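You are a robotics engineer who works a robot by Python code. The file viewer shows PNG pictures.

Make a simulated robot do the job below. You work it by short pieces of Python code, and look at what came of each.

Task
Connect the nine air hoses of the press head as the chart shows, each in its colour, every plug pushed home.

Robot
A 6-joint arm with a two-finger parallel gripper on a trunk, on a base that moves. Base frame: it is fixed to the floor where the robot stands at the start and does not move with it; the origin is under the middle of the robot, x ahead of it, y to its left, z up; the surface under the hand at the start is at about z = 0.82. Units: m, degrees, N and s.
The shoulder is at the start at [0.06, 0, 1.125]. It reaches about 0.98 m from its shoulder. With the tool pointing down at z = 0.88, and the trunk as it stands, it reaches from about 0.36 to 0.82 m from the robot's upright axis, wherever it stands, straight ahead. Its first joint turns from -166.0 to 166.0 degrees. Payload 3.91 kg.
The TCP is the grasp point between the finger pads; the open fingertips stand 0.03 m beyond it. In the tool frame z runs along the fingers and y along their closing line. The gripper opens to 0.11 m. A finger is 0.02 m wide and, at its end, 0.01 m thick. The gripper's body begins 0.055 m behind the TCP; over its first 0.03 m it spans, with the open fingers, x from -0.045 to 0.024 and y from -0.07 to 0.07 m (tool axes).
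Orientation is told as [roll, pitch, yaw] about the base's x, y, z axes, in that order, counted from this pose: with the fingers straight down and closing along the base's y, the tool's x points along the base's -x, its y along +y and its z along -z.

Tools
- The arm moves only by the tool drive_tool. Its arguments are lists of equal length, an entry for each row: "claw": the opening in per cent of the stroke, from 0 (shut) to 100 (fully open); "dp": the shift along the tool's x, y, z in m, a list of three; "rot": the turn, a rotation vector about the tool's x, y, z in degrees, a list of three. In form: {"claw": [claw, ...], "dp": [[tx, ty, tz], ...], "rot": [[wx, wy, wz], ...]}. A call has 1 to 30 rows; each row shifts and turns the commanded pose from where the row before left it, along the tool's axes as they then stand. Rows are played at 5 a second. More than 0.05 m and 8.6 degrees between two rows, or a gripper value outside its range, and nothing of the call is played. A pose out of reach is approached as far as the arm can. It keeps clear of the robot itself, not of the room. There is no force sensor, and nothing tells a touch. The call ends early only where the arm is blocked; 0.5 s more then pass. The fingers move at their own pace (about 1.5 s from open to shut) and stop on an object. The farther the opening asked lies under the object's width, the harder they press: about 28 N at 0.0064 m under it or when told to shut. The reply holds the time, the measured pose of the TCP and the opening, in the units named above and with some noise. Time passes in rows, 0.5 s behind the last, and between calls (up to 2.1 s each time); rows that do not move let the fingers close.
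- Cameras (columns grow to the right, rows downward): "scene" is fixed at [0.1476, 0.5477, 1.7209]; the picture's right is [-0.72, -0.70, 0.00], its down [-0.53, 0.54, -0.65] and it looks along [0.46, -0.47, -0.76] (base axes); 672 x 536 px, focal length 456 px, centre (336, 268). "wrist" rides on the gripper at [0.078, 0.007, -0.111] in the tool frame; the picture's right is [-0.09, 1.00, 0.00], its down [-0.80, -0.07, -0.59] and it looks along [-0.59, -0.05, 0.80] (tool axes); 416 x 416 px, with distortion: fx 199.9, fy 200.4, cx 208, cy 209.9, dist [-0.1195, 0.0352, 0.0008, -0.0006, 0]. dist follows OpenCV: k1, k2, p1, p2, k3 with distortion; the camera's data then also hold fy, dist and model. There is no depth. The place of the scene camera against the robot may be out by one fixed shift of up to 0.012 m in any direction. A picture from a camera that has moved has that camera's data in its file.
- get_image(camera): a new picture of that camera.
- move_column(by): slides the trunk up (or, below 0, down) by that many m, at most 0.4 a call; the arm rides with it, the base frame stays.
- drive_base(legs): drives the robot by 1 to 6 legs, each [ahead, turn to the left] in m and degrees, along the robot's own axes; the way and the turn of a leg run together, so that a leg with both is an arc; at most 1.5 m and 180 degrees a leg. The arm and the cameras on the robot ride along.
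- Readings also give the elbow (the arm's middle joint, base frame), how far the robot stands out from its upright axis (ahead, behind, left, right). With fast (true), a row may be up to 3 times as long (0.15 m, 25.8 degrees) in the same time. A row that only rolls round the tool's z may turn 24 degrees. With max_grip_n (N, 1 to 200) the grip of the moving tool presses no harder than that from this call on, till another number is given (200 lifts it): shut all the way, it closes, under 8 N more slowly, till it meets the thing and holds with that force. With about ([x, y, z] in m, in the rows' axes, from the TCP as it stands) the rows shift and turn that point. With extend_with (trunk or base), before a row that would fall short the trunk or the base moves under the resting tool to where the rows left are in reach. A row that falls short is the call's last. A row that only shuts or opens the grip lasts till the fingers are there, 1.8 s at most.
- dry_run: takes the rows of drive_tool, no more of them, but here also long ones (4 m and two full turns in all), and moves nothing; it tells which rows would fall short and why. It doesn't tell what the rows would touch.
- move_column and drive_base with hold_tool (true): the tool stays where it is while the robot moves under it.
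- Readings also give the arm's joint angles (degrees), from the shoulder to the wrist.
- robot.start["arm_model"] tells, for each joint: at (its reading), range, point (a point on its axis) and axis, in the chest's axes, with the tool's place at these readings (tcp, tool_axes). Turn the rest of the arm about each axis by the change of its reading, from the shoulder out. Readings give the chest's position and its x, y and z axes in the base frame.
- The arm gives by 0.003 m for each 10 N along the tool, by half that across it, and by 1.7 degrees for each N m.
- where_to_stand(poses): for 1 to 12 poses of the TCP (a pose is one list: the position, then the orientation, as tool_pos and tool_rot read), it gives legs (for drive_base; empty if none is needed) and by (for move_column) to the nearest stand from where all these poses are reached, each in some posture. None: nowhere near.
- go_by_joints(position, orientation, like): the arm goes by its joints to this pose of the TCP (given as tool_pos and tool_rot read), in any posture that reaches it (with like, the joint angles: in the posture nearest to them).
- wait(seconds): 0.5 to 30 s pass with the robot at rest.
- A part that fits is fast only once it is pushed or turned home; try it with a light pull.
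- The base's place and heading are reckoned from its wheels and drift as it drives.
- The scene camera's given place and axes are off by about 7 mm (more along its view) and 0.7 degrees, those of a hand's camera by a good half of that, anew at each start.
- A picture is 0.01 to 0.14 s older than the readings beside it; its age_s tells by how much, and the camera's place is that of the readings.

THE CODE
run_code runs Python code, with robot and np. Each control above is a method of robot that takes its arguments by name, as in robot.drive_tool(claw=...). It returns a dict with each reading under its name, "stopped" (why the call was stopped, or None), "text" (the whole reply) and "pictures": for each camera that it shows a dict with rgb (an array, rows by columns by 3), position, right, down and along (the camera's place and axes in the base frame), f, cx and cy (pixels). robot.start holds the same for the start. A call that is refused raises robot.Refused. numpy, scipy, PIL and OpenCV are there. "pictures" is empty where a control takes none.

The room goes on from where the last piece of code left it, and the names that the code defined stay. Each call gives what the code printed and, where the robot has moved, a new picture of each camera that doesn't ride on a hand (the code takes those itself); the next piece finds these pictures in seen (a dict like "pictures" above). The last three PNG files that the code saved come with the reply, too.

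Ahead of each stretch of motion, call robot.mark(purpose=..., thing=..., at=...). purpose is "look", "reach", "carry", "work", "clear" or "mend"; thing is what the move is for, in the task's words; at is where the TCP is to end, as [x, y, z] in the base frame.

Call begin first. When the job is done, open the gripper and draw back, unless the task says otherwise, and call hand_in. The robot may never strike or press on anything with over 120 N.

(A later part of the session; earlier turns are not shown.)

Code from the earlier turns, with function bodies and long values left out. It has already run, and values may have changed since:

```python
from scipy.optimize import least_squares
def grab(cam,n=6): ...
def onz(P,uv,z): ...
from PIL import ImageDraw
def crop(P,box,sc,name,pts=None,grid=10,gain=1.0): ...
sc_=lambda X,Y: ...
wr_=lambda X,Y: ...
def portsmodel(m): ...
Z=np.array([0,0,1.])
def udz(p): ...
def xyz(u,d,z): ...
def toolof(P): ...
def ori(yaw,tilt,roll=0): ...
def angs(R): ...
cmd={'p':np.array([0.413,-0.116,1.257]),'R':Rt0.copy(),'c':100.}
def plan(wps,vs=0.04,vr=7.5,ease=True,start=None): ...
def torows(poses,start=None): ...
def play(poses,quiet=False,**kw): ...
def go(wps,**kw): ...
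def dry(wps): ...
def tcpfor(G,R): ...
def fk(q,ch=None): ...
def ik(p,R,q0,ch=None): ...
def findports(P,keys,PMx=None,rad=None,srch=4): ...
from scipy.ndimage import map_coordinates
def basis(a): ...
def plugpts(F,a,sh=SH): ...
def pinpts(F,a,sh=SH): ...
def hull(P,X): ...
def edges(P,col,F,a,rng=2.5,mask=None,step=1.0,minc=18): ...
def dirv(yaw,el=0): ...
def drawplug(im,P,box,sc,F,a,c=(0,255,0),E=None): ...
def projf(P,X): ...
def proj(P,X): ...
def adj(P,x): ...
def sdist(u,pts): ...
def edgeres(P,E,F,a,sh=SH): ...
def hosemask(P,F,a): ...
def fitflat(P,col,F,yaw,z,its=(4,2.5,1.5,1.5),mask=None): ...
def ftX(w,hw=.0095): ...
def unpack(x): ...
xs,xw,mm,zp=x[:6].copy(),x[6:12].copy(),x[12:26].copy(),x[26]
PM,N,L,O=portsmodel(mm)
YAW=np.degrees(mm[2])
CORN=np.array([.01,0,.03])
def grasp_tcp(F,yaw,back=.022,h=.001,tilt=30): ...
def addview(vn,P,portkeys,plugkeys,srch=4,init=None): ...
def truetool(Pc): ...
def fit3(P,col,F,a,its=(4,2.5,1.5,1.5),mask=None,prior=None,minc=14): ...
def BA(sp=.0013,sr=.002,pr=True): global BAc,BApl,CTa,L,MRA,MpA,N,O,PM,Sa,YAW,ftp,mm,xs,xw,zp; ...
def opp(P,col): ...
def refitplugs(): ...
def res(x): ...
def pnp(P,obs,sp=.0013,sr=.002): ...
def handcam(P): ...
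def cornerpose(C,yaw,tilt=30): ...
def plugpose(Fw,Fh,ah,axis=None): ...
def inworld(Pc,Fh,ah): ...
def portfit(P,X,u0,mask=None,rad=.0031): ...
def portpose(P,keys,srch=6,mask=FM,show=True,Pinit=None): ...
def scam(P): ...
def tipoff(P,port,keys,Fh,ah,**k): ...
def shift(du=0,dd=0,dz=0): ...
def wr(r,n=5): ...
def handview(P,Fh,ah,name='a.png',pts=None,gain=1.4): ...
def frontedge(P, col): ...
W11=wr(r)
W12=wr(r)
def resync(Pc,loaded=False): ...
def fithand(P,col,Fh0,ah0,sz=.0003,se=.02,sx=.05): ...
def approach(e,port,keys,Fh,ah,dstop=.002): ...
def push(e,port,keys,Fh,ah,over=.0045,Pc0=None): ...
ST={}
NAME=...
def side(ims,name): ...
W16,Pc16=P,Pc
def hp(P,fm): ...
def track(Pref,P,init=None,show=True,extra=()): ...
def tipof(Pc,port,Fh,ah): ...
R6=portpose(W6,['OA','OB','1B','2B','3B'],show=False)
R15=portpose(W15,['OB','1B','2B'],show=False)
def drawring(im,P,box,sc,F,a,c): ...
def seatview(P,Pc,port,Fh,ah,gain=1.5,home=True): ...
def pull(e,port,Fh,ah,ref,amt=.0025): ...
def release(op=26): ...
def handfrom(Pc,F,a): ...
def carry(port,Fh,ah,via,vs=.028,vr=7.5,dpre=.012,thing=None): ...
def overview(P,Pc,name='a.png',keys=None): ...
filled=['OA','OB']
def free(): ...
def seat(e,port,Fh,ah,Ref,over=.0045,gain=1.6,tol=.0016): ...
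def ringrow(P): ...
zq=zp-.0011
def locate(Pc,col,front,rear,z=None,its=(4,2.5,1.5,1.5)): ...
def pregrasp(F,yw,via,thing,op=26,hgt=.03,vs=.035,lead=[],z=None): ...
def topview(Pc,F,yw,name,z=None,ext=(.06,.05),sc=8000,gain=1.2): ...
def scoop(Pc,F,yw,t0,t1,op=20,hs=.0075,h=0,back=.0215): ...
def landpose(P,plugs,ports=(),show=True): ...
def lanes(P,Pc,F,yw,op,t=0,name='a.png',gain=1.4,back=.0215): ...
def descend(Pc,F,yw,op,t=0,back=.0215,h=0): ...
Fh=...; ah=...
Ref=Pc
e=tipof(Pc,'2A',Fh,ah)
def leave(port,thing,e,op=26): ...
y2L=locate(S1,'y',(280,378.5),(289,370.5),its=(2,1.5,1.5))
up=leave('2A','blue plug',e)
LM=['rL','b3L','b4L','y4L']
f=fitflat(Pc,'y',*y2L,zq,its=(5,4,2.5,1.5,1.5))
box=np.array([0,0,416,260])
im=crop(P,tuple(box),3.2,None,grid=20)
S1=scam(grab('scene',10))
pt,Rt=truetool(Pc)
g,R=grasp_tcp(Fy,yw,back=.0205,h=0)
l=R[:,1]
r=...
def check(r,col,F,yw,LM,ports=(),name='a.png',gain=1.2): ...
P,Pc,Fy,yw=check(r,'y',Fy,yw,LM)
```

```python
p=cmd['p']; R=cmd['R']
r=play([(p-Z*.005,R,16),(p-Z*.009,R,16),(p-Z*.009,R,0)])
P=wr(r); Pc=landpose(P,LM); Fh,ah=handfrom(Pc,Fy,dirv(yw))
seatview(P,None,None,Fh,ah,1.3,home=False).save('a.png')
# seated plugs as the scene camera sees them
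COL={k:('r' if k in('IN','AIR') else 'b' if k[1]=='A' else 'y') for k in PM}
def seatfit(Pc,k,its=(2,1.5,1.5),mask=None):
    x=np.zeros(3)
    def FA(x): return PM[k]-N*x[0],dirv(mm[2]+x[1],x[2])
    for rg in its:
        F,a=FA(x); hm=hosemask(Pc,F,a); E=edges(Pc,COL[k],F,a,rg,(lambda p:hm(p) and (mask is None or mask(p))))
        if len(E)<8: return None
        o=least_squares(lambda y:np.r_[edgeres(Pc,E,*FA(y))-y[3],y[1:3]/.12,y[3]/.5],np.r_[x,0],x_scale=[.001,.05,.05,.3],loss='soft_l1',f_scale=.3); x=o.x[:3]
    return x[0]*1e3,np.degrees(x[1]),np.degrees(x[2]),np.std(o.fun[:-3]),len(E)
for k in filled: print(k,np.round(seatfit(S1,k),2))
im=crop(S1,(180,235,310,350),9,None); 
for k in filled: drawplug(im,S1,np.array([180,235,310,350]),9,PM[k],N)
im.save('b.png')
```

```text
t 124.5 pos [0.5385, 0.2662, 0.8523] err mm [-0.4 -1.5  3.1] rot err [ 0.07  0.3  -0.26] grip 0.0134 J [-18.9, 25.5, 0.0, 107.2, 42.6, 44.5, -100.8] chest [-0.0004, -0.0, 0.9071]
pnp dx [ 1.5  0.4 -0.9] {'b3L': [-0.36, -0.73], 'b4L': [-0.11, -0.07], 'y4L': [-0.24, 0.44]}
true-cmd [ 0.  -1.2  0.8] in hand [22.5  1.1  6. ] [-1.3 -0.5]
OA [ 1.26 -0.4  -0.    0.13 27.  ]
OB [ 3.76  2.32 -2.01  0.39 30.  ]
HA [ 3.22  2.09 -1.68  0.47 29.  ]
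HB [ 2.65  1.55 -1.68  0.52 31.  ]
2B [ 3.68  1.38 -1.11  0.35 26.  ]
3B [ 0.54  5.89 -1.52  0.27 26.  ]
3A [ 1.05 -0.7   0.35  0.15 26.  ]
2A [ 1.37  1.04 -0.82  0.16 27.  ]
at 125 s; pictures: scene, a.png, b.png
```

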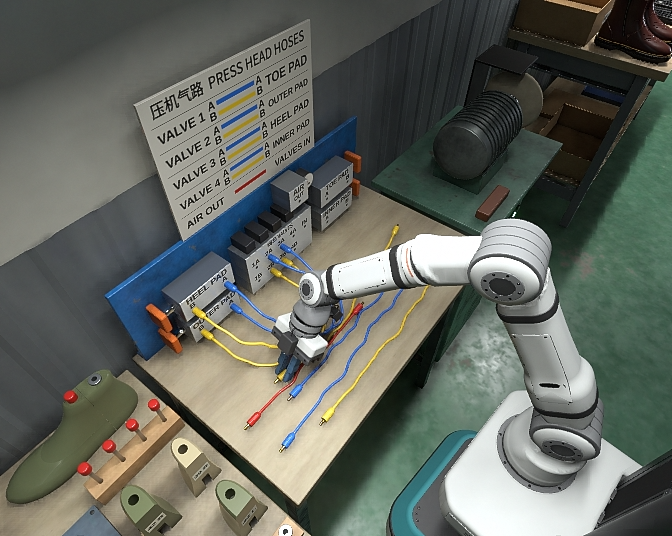

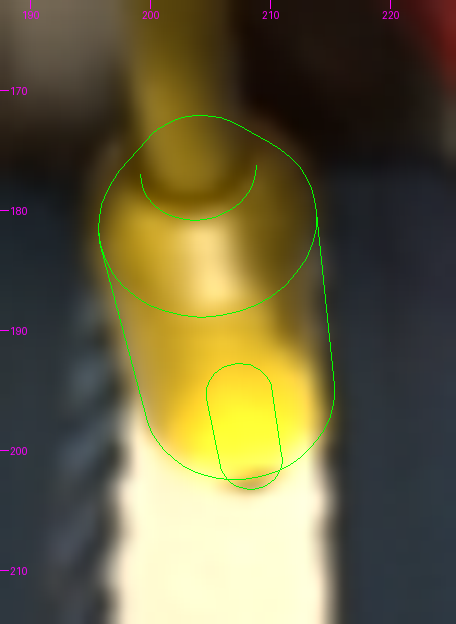

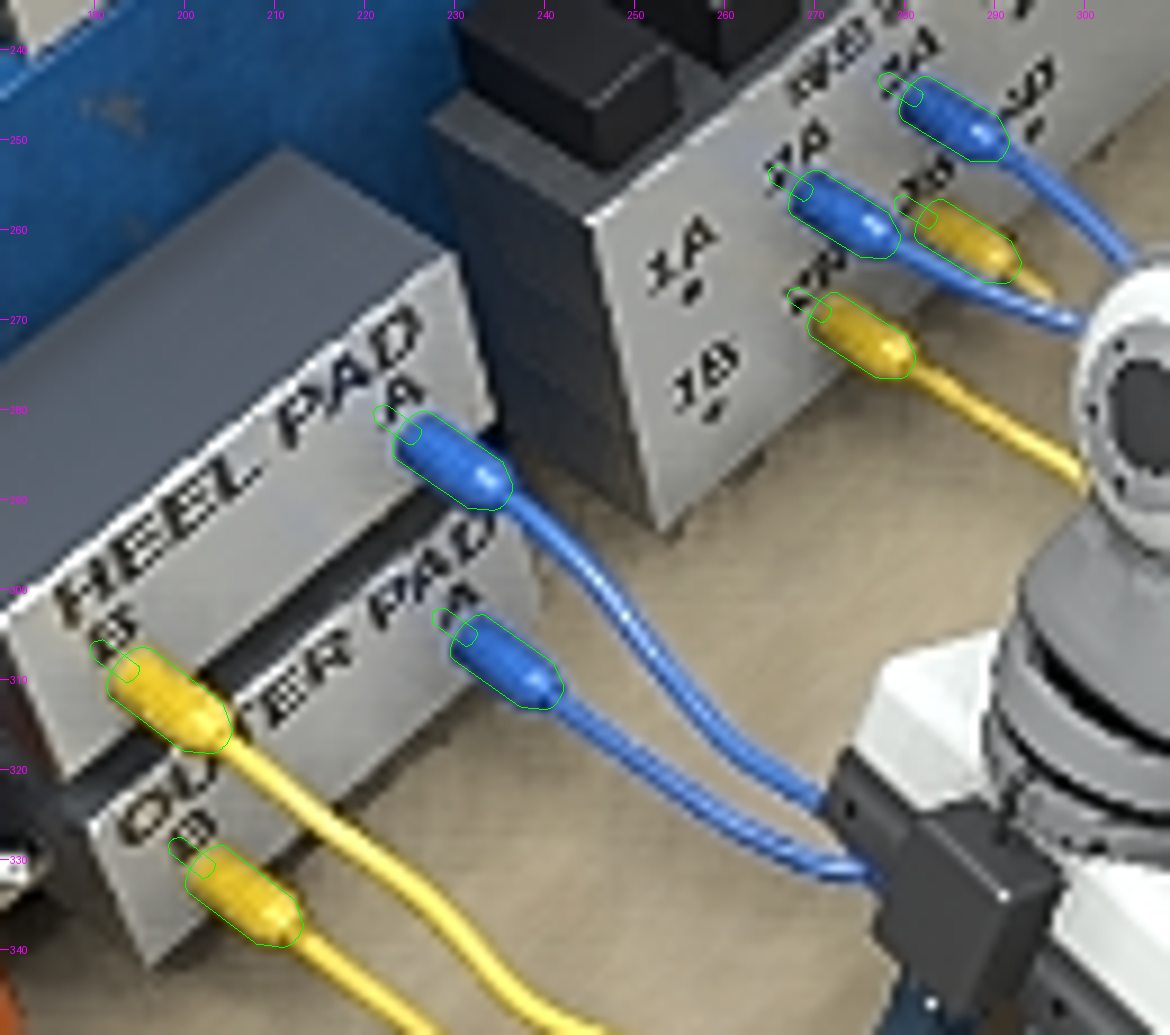

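```python
cmd['p']=truetool(Pc)[0]-Z*.0005
P=carry('4B',Fh,ah,[(.222,.212,.87,78),(.15,.232,.94,55),(.0,.195,.96,15),(-.046,.10,.925,0),(-.045,.06,.873,0)],thing="yellow hose plug",vs=.033)
e,Pc=tipoff(P,'4B',free(),Fh,ah); Ref=Pc
overview(P,Pc); seatview(P,Pc,'4B',Fh,ah,1.5,home=False).save('b.png')
```

```text
t 128.8 pos [0.7199, 0.0262, 0.8806] err mm [0.3 2.5 0.2] rot err [ 0.04 -0.05  0.35] grip 0.0133 J [-1.4, 29.7, 0.0, 94.4, 6.7, 25.8, -10.3] chest [-0.0003, 0.0001, 0.9071]
pnp dx [ 0.3  0.2 -0.1] {'4B': [0.02, -0.03], 'IA': [-0.06, 0.03], 'IB': [0.04, 0.01]}
tip-port u,d,z mm [ 3.17 10.77 -0.54] axis [ 0.1 -0.1]
at 129 s; pictures: scene, a.png, b.png
```

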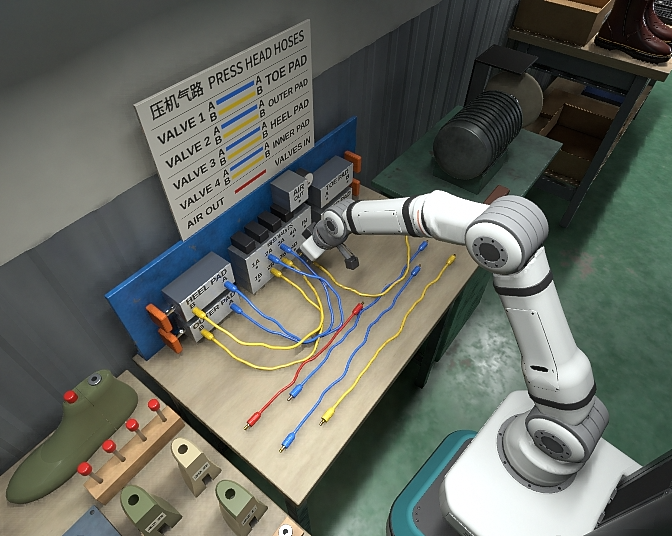

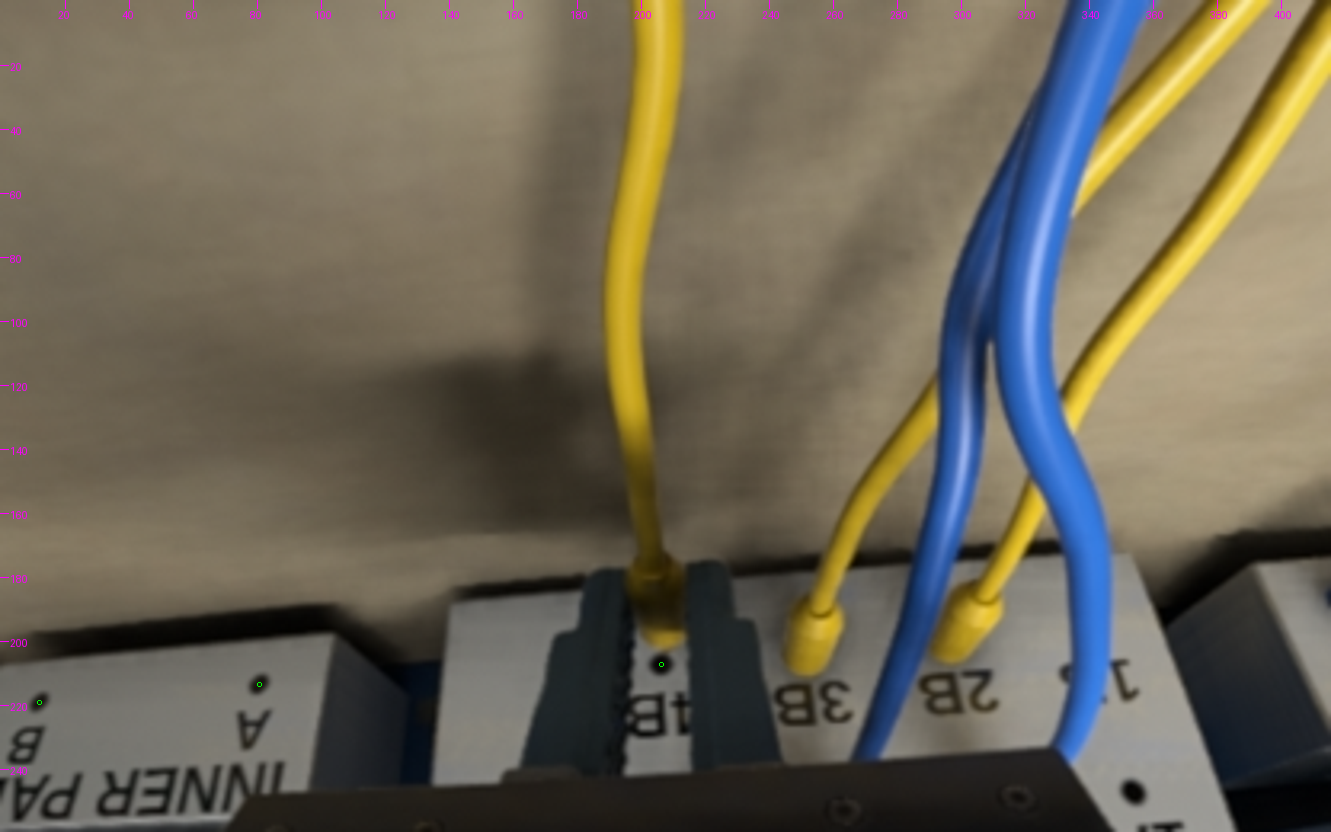

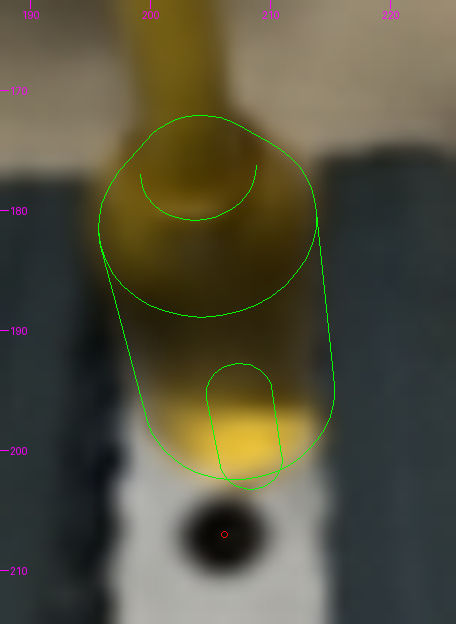

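```python
def lead(P,Pc,port):
    # how far the barrel's far edge stands beyond the flush outline, in px (by raw colour)
    a=P['rgb']; col=COL[port]; g={'b':a[...,2]-.5*(a[...,0]+a[...,1]),'y':.5*(a[...,0]+a[...,1])-a[...,2],'r':a[...,0]-.5*(a[...,1]+a[...,2])}[col]
    u=proj(Pc,plugpts(PM[port],N)); i=u[:,1].argmax(); x0,y0=u[i]; yy=np.arange(y0-3,y0+4,.1); v=np.mean([map_coordinates(g,[yy,np.full(len(yy),x0+dx)],order=1) for dx in(-2,-1,0,1,2)],0)
    h=(v[:15].max()+v[-5:].mean())/2; j=np.nonzero((v[:-1]>=h)&(v[1:]<h))[0]; return round(yy[j[-1]]-y0,2) if len(j) else None
def seat(e,port,Fh,ah,Ref,over=.005,gain=1.6,tol=.0011):
    ims=[]
    for it,dstop in enumerate((.003,.0015)):
        a=shift(-e[0],-(e[1]-dstop)*.6,-e[2]); b=shift(-e[0],-(e[1]-dstop),-e[2])
        r=play(([(a,cmd['R'],0)] if it==0 else [])+[(b,cmd['R'],0),(b,cmd['R'],0)],quiet=True); P=wr(r); Pc=track(Ref,P,show=False); e=tipof(Pc,port,Fh,ah)
        if np.hypot(e[0],e[2])<tol: break
    ims.append(seatview(P,Pc,port,Fh,ah,gain,home=False))
    if np.hypot(e[0],e[2])>.0016: side(ims,'a.png'); print('not lined up'); return e,Pc,P
    robot.mark(purpose="work",thing="push the plug home in "+NAME[port],at=[float(v) for v in shift(0,-(e[1]+.013),0)])
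    ST['off']=truetool(Pc)[0]-cmd['p']; ST['p0']=cmd['p'].copy(); ST['e0']=e.copy(); T=e[1]+.013+over
    r=play([(shift(-e[0],-dd,-e[2]*1.2),cmd['R'],0) for dd in (max(e[1]-.001,0),e[1]+.003,e[1]+.008,e[1]+.013,T)],quiet=True)
    P=wr(r); Pc=track(Ref,P,show=False); e2=tipof(Pc,port,Fh,ah); print('pushed: commanded d',round((e[1]-T)*1e3,1),'measured',round(e2[1]*1e3,1),'lead px',lead(P,Pc,port),'grip',r['grip_width'])
    ok=-.0160<e2[1]<-.0132
    if -.0132<=e2[1]<-.011:
        r=play([(shift(0,-.0015,.0003),cmd['R'],0)],quiet=True); P=wr(r); Pc=track(Ref,P,show=False); e3=tipof(Pc,port,Fh,ah); print('pressed on: gained mm',round((e2[1]-e3[1])*1e3,2),'lead px',lead(P,Pc,port)); ok=e2[1]-e3[1]<.0004; e2=e3
    ims.append(seatview(P,Pc,port,Fh,ah,gain))
    if ok:
        e2,Pc,P=pull(e2,port,Fh,ah,Ref); ims.append(seatview(P,Pc,port,Fh,ah,gain)); print('lead px',lead(P,Pc,port))
    side(ims,'a.png'); return e2,Pc,P
print('OA',lead(W11,track(R6,W11,show=False),'OA'),lead(W12,track(R6,W12,show=False),'OA'),'OB',lead(W16,track(R15,W16,show=False),'OB'))
e,Pc,P=seat(e,'4B',Fh,ah,Ref)
S1=scam(grab('scene',5)); crop(S1,(220,190,480,440),4.5,'b.png')
```

```text
OA -0.1 -0.3 OB -0.4
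tip-port u,d,z mm [-1.14  4.39 -0.89] axis [ 0.1 -0.2]
tip-port u,d,z mm [-0.09  1.06  1.  ] axis [ 0.1 -0.2]
tip-port u,d,z mm [ -0.14 -12.87  -0.57] axis [ 0.2 -0.4]
pushed: commanded d -18.0 measured -12.9 lead px -0.9 grip 0.0134
tip-port u,d,z mm [ -0.11 -14.37  -0.51] axis [ 0.2 -0.4]
pressed on: gained mm 1.5 lead px -0.1
at 133 s; pictures: scene, a.png, b.png
```

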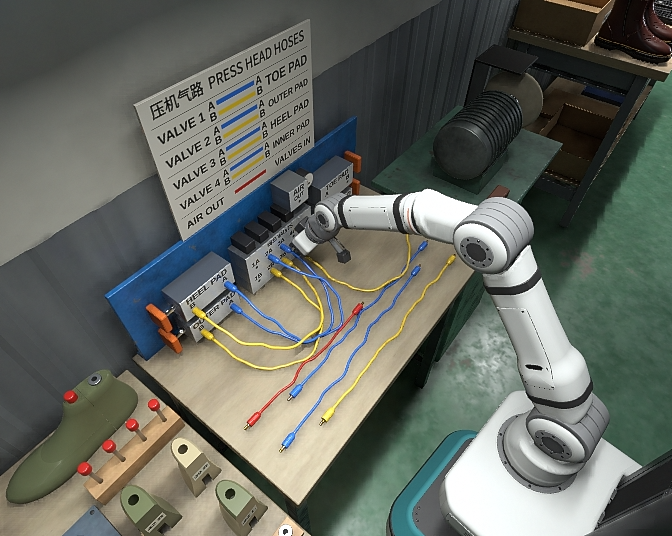

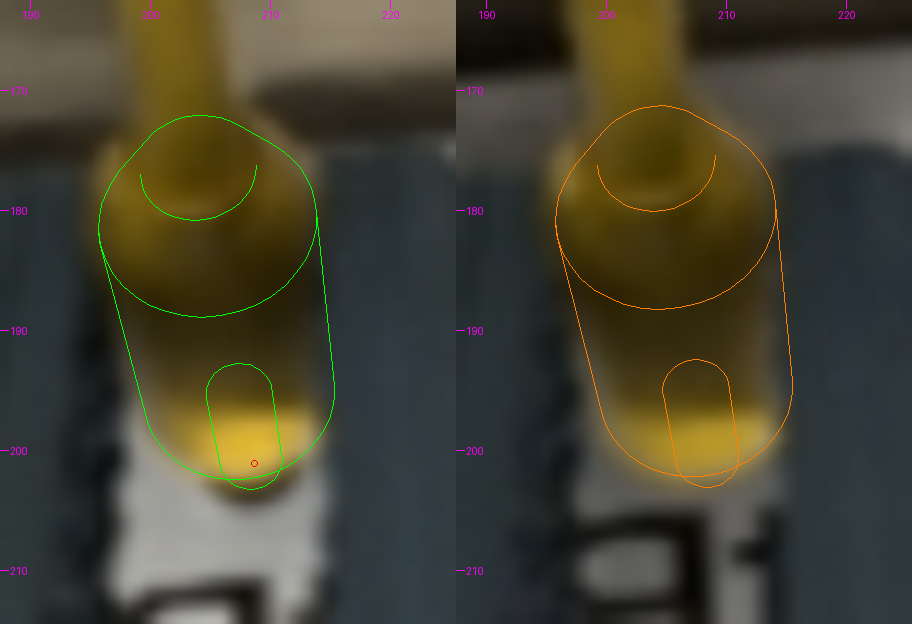

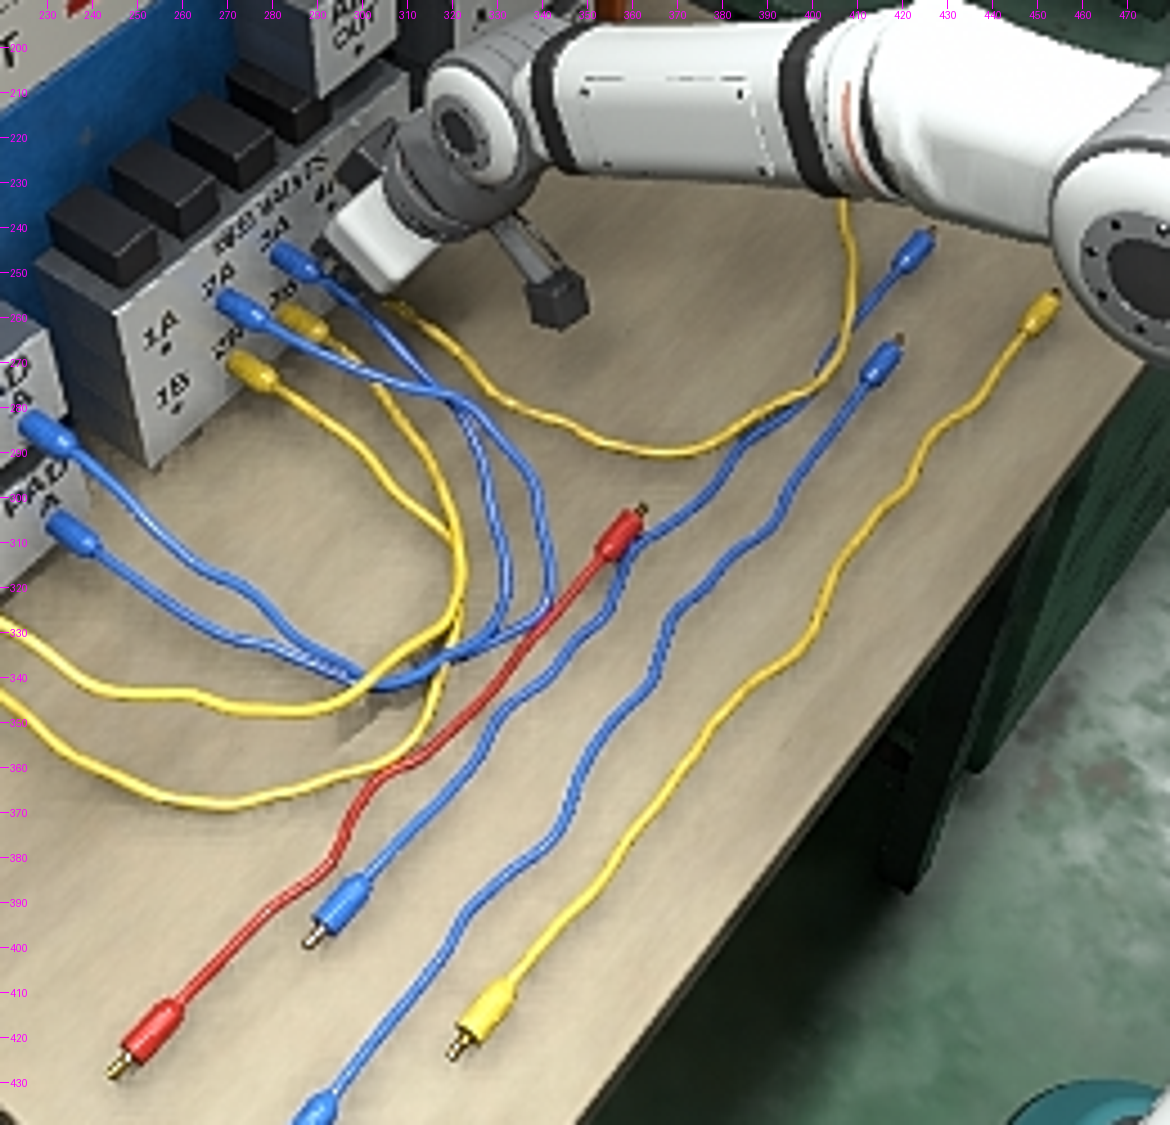

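```python
r=play([(shift(0,-.002,0),cmd['R'],0)]*2); P=wr(r); Pc=track(Ref,P,show=False); e3=tipof(Pc,'4B',Fh,ah); print('gained',(e[1]-e3[1])*1e3,'lead',lead(P,Pc,'4B'),'commanded',(ST['e0'][1]-(cmd['p']-ST['p0'])@N)*1e3); e=e3
seatview(P,Pc,'4B',Fh,ah,1.6).save('a.png')
```

```text
t 133.2 pos [0.7467, 0.027, 0.8817] err mm [-6.1  1.5  0.8] rot err [ 0.18 -0.65  0.43] grip 0.0134 J [-1.3, 33.4, 0.0, 88.0, 6.3, 29.1, -10.0] chest [-0.0012, 0.0007, 0.9059]
tip-port u,d,z mm [ -0.1  -14.38  -0.55] axis [ 0.3 -0.7]
gained 0.006495793308299719 lead -0.0 commanded -21.499999999999968
at 133 s; pictures: scene, a.png
```

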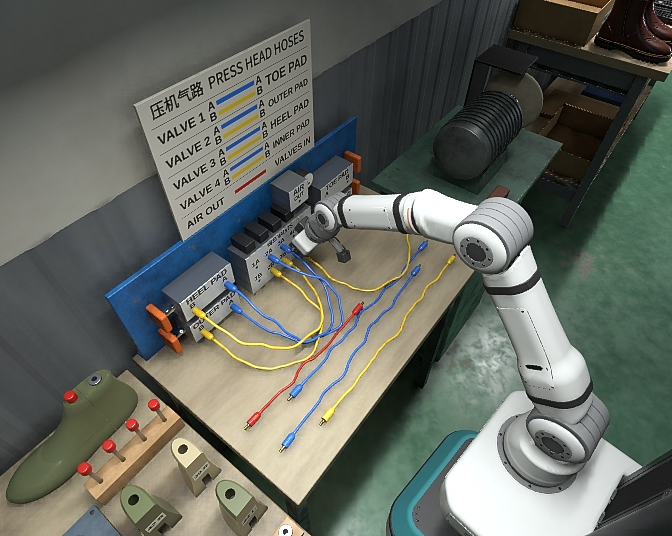

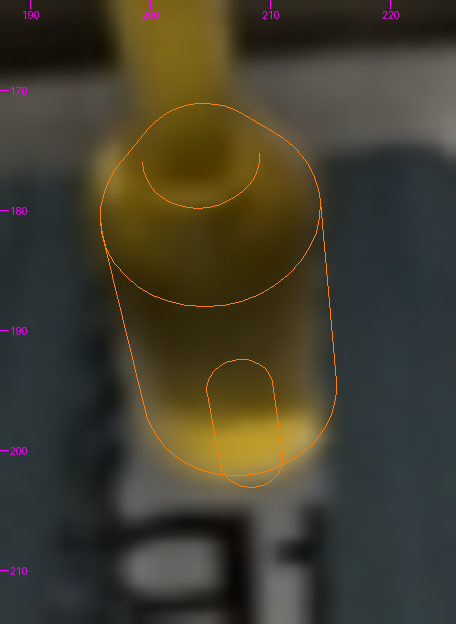

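```python
e,Pc,P=pull(e,'4B',Fh,ah,Ref,amt=.003)
if abs(e[1]+.0144)<.0005:
    filled.append('4B'); up=leave('4B','yellow plug',e)
    robot.mark(purpose="reach",thing="other plug of the yellow hose from VALVE 4 B",at=[float(v) for v in cornerpose(xyz(-.31,.17,.82),YAW-50)[0]])
    r=play(plan([(up,cmd['R'],26),(*cornerpose(xyz(-.11,.085,.91),YAW-12),26),(*cornerpose(xyz(-.27,.17,.89),YAW-45),26)],vs=.035))
    P=wr(r); Pc=landpose(P,['b3R','b4R','y4R'],['IA','IB','TA','TB','IN']); overview(P,Pc,keys=['IA','IB','IN'])
```

```text
track dx [ 1.2 -0.2 -1.2] rms 0.027 {'1B': 240, '2B': 435, '3B': 477, '4B': 220, 'IA': 1720, 'IB': 14}
tip-port u,d,z mm [ -0.05 -14.25  -0.37] axis [0.2 0.6]
pulled: commanded d -11.4 measured -14.2 grip 0.0134 chest [0.0008, -0.0005, 0.9057]
t 137.3 pos [0.6237, -0.2113, 0.92] err mm [-1.5 -1.5 -1. ] rot err [ 0.03 -0.3   0.35] grip 0.0286 J [17.1, 20.4, 0.0, 102.4, -20.0, 30.7, 36.3] chest [-0.0003, 0.0006, 0.9066]
pnp dx [ 0.6  0.3 -0.9] {'b3R': [-0.26, 0.4], 'IA': [-0.11, -0.06], 'IB': [0.17, 0.02]}
at 137 s; pictures: scene, a.png
```

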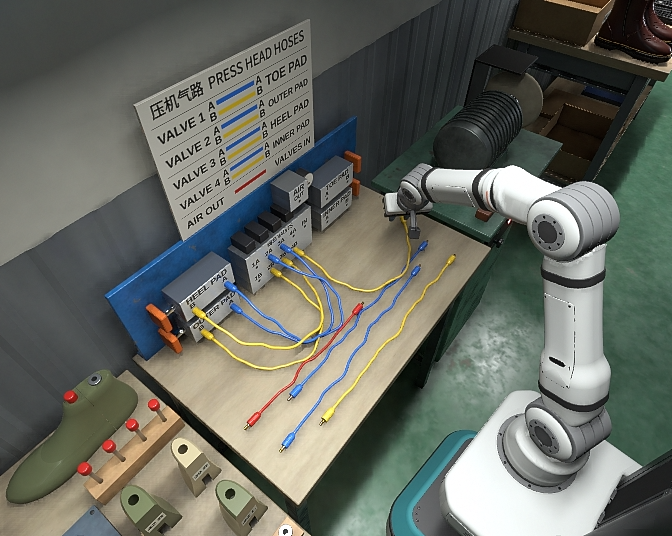

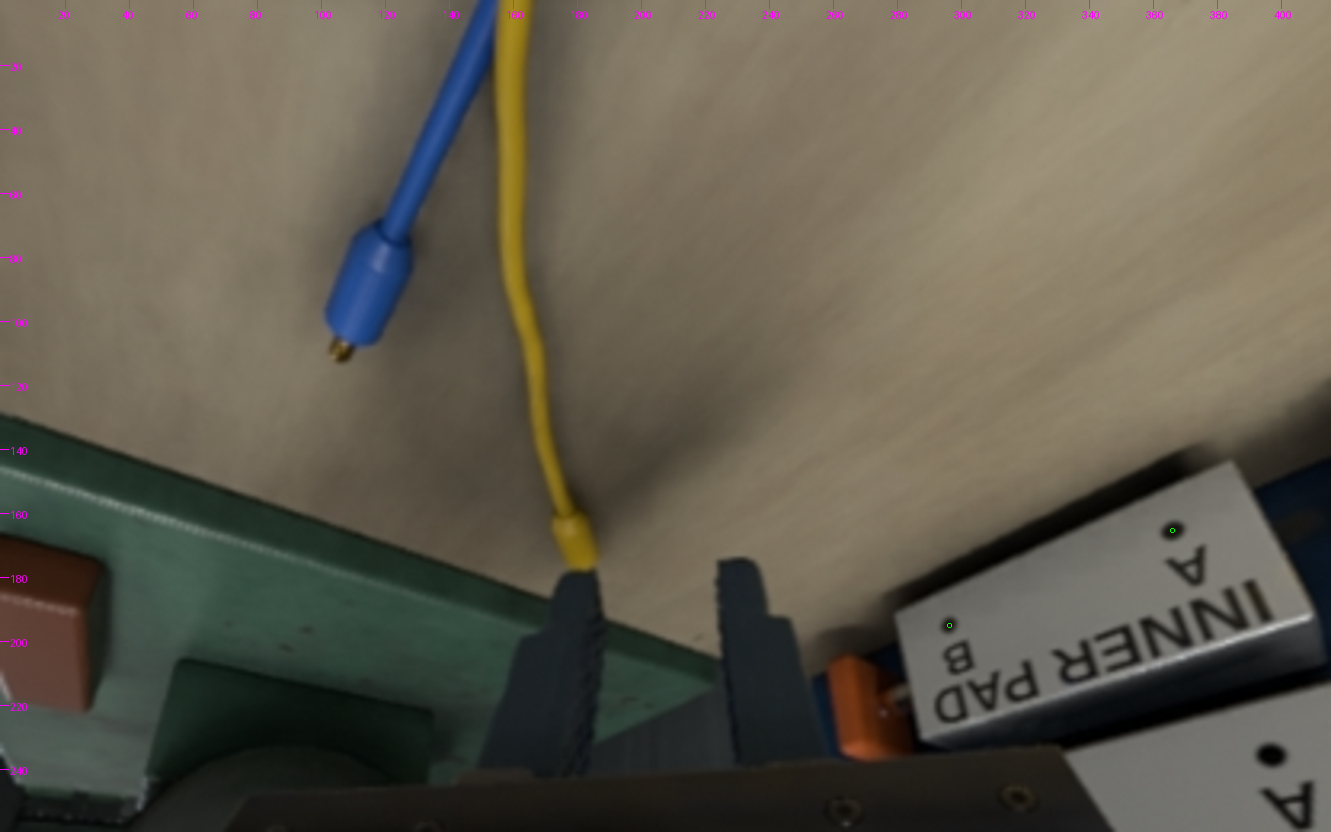

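```python
y2R=locate(Pc,'y',(182,176),(177,162)); print(udz(onz(Pc,np.array([140,181.]),zq-.007)),udz(onz(Pc,np.array([220,204.]),zq-.007)))
cmd['p']=truetool(Pc)[0]
P=pregrasp(*y2R,[],"other plug of the yellow hose from VALVE 4 B",op=26,hgt=.025)
LM=['b3R']; Pc=landpose(P,LM,['IA','IB'])
f=fitflat(Pc,'y',*y2R,zq,its=(5,4,2.5,1.5,1.5)); print(udz(f[0]),np.degrees(f[1])-YAW,f[3]); Fy,yw=f[0],f[1]
lanes(P,Pc,Fy,yw,26,name='b.png')
```

```text
y [-0.3564  0.1353  0.8252] yaw -44.2 res 0.4 48
[-0.415   0.169   0.8182] [-0.4041  0.0191  0.8182]
t 138.7 pos [0.6531, -0.2797, 0.8735] err mm [ 0.7 -1.1 -0.7] rot err [ 0.19 -0.1   0.26] grip 0.0286 J [23.2, 29.9, 0.0, 95.4, -15.5, 26.4, 26.7] chest [-0.0001, 0.0007, 0.9066]
pnp dx [ 0.8  0.5 -0.2] {'b3R': [0.37, -0.06], 'IB': [-0.0, -0.0]}
[-0.3552  0.1369  0.8252] -43.61850474329039 0.7603578250676442
at 139 s; pictures: scene, b.png
```

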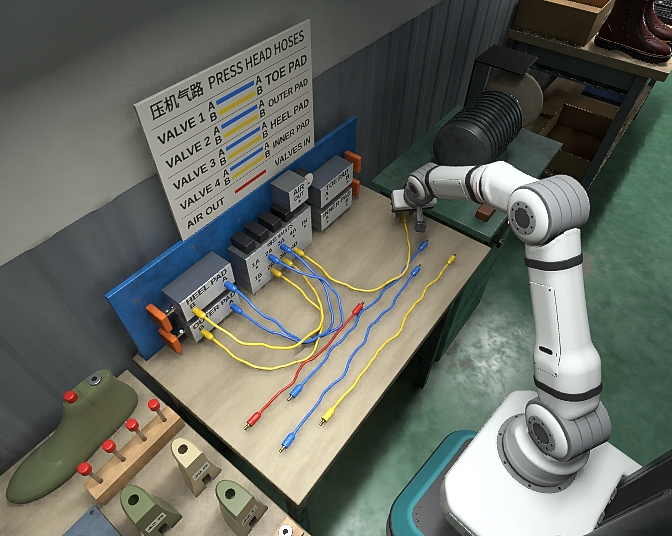

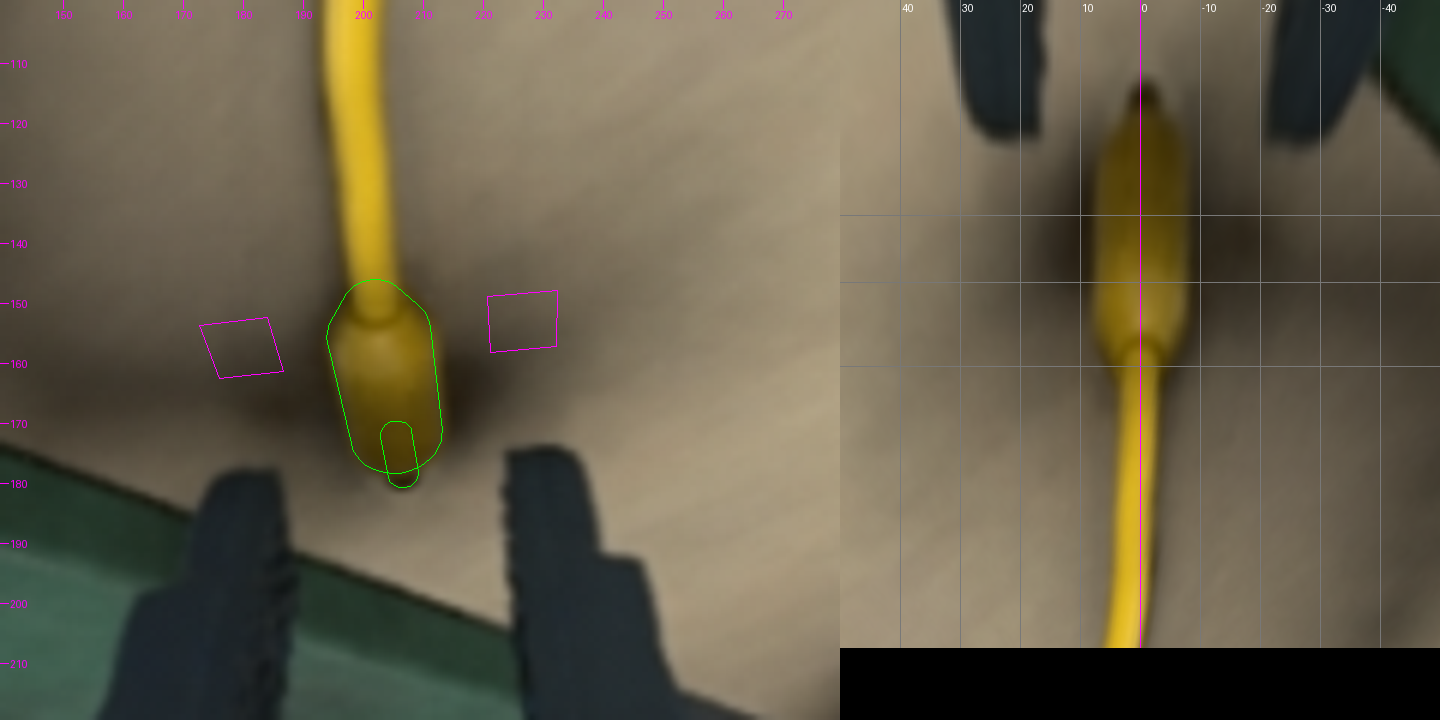

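```python
def handlead(P,col,Fh,ah):
    a=P['rgb']; g={'b':a[...,2]-.5*(a[...,0]+a[...,1]),'y':.5*(a[...,0]+a[...,1])-a[...,2],'r':a[...,0]-.5*(a[...,1]+a[...,2])}[col]
    u=proj(handcam(P),plugpts(Fh,ah)); i=u[:,1].argmax(); x0,y0=u[i]; yy=np.arange(y0-3,y0+4,.1); v=np.mean([map_coordinates(g,[yy,np.full(len(yy),x0+dx)],order=1) for dx in(-3,-2,-1,0)],0)
    h=(v[:15].max()+v[-5:].mean())/2; j=np.nonzero((v[:-1]>=h)&(v[1:]<h))[0]; return round(yy[j[-1]]-y0,2) if len(j) else None
r=descend(Pc,Fy,yw,26)
P=wr(r); Pc=landpose(P,LM,['IA','IB']); Fh,ah=handfrom(Pc,Fy,dirv(yw)); ld=handlead(P,'y',Fh,ah); print('lead',ld)
ims=[seatview(P,None,None,Fh,ah,1.8,home=False)]
if .0125<r['grip_width']<.0145 and 4.5<Fh[2]*1e3<7.5:
    cmd['p']=truetool(Pc)[0]
    P=carry('IB',Fh,ah,[(-.333,.145,.852,-38),(-.285,.09,.864,-10)],thing="yellow hose plug")
    e,Pc=tipoff(P,'IB',free(),Fh,ah); Ref=Pc; print('lead',handlead(P,'y',Fh,ah))
    overview(P,Pc); ims.append(seatview(P,Pc,'IB',Fh,ah,1.5,home=False))
side(ims,'b.png')
```

```text
t 140.5 pos [0.6513, -0.2795, 0.8519] err mm [ 0.7 -1.6  2.7] rot err [0.   0.   0.26] grip 0.0139 J [23.1, 31.2, 0.0, 97.1, -16.9, 23.4, 27.9] chest [-0.0001, 0.0006, 0.9066]
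pnp dx [ 0.1  0.7 -1. ] {'b3R': [0.06, 0.14], 'IB': [0.01, -0.03]}
true-cmd [0.2 0.6 1.2] in hand [21.8 -0.7  5.9] [-0.   0.1]
lead -0.2
t 142.7 pos [0.7468, -0.2022, 0.8779] err mm [ 0.4 -1.4  1. ] rot err [-0.16  0.15  0.52] grip 0.0139 J [20.2, 38.5, 0.0, 79.5, 22.6, 37.0, -41.6] chest [-0.0001, 0.0005, 0.9066]
pnp dx [ 0.8  1.  -0.5] {'IA': [-0.01, -0.02], 'IB': [0.02, 0.02]}
tip-port u,d,z mm [-0.78 11.52 -0.39] axis [-0.1  0. ]
lead 0.6
at 143 s; pictures: scene, a.png, b.png
```

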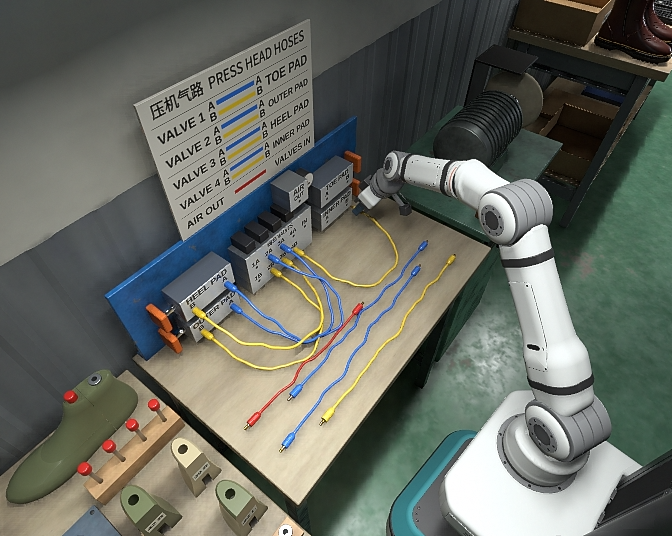

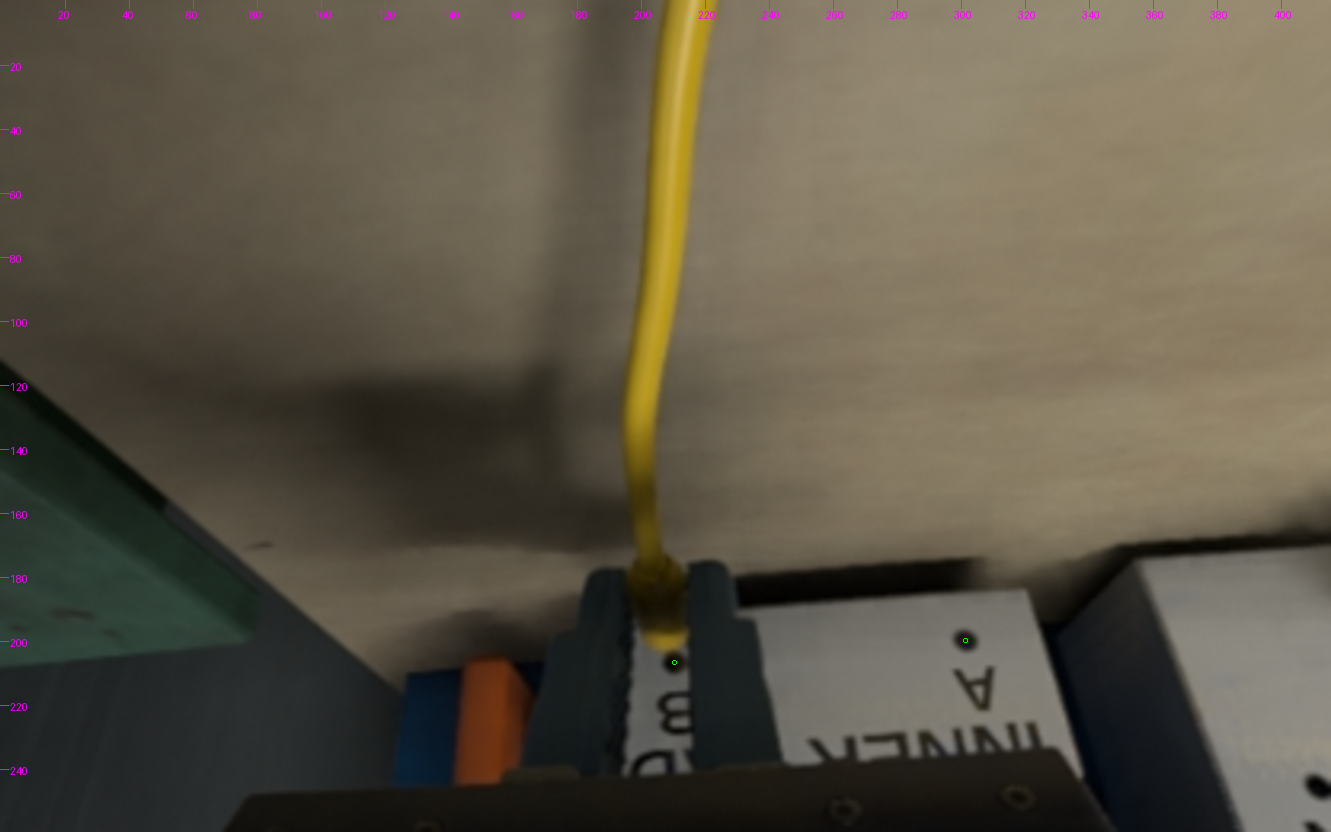

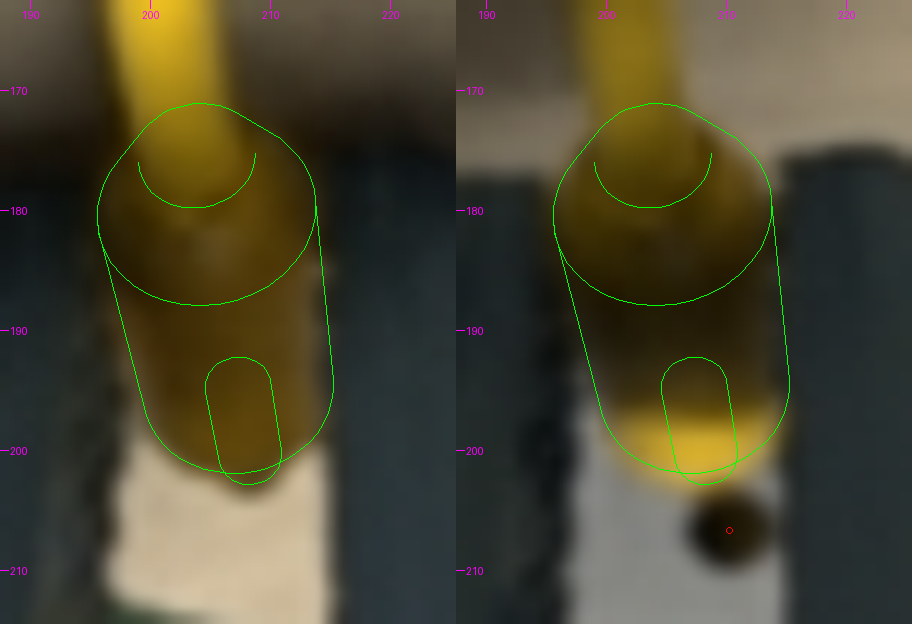

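```python
SEAT={}
def seat(e,port,Fh,ah,Ref,over=.0055,gain=1.6,tol=.0013):
    ims=[]
    for it,dstop in enumerate((.003,.0015)):
        a=shift(-e[0],-(e[1]-dstop)*.6,-e[2]); b=shift(-e[0],-(e[1]-dstop),-e[2])
        r=play(([(a,cmd['R'],0)] if it==0 else [])+[(b,cmd['R'],0),(b,cmd['R'],0)],quiet=True); P=wr(r); Pc=track(Ref,P,show=False); e=tipof(Pc,port,Fh,ah)
        if np.hypot(e[0],e[2])<tol: break
    ims.append(seatview(P,Pc,port,Fh,ah,gain,home=False)); ST['ok']=False
    if np.hypot(e[0],e[2])>.0016: side(ims,'a.png'); print('not lined up'); return e,Pc,P
    robot.mark(purpose="work",thing="push the plug home in "+NAME[port],at=[float(v) for v in shift(0,-(e[1]+.013),0)])
    ST['off']=truetool(Pc)[0]-cmd['p']; ST['p0']=cmd['p'].copy(); ST['e0']=e.copy(); T=e[1]+.013+over
    r=play([(shift(-e[0],-dd,-e[2]),cmd['R'],0) for dd in (max(e[1]-.001,0),e[1]+.003,e[1]+.008,e[1]+.014,T)],quiet=True)
    P=wr(r); Pc=track(Ref,P,show=False); e2=tipof(Pc,port,Fh,ah); print('pushed: commanded d',round((e[1]-T)*1e3,1),'measured',round(e2[1]*1e3,1),'lead px',lead(P,Pc,port),'grip',r['grip_width'])
    ok=False
    if -.0165<e2[1]<-.0105:
        for it in range(2):
            r=play([(shift(0,-.0016,.0002),cmd['R'],0)],quiet=True); P=wr(r); Pc=track(Ref,P,show=False); e3=tipof(Pc,port,Fh,ah); print('pressed on: gained mm',round((e2[1]-e3[1])*1e3,2),'lead px',lead(P,Pc,port)); ok=e2[1]-e3[1]<.00035; e2=e3
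            if ok: break
    ims.append(seatview(P,Pc,port,Fh,ah,gain)); SEAT[port]=(P,Pc)
    ld=lead(P,Pc,port)
    if ok and ld is not None and ld>-.6:
        d0=e2[1]; e2,Pc,P=pull(e2,port,Fh,ah,Ref,amt=.003); ims.append(seatview(P,Pc,port,Fh,ah,gain)); ST['ok']=abs(e2[1]-d0)<.0005
    print('seated and held:',ST['ok']); side(ims,'a.png'); return e2,Pc,P
Fh=Fh+np.array([.0005,0,.0003]); e=tipof(Ref,'IB',Fh,ah)
e,Pc,P=seat(e,'IB',Fh,ah,Ref)
S1=scam(grab('scene',5)); crop(S1,(220,190,480,440),4.5,'b.png')
```

```text
tip-port u,d,z mm [-0.79 11.02 -0.09] axis [-0.1  0. ]
tip-port u,d,z mm [-1.25  2.95 -0.35] axis [-0.1 -0. ]
tip-port u,d,z mm [1.07 1.74 0.27] axis [-0.2  0.1]
tip-port u,d,z mm [  0.38 -14.19  -0.57] axis [-0.1 -0.6]
pushed: commanded d -18.5 measured -14.2 lead px 0.3 grip 0.0139
tip-port u,d,z mm [  0.35 -14.17  -0.51] axis [-0.2 -0.7]
pressed on: gained mm -0.02 lead px 0.4
track dx [ 0.5  1.  -0.4] rms 0.022 {'IA': 1720, 'IB': 161}
tip-port u,d,z mm [  0.37 -14.13  -0.4 ] axis [-0.2  0.3]
pulled: commanded d -11.2 measured -14.1 grip 0.0139 chest [0.0006, -0.0002, 0.9067]
seated and held: True
at 146 s; pictures: scene, a.png, b.png
```

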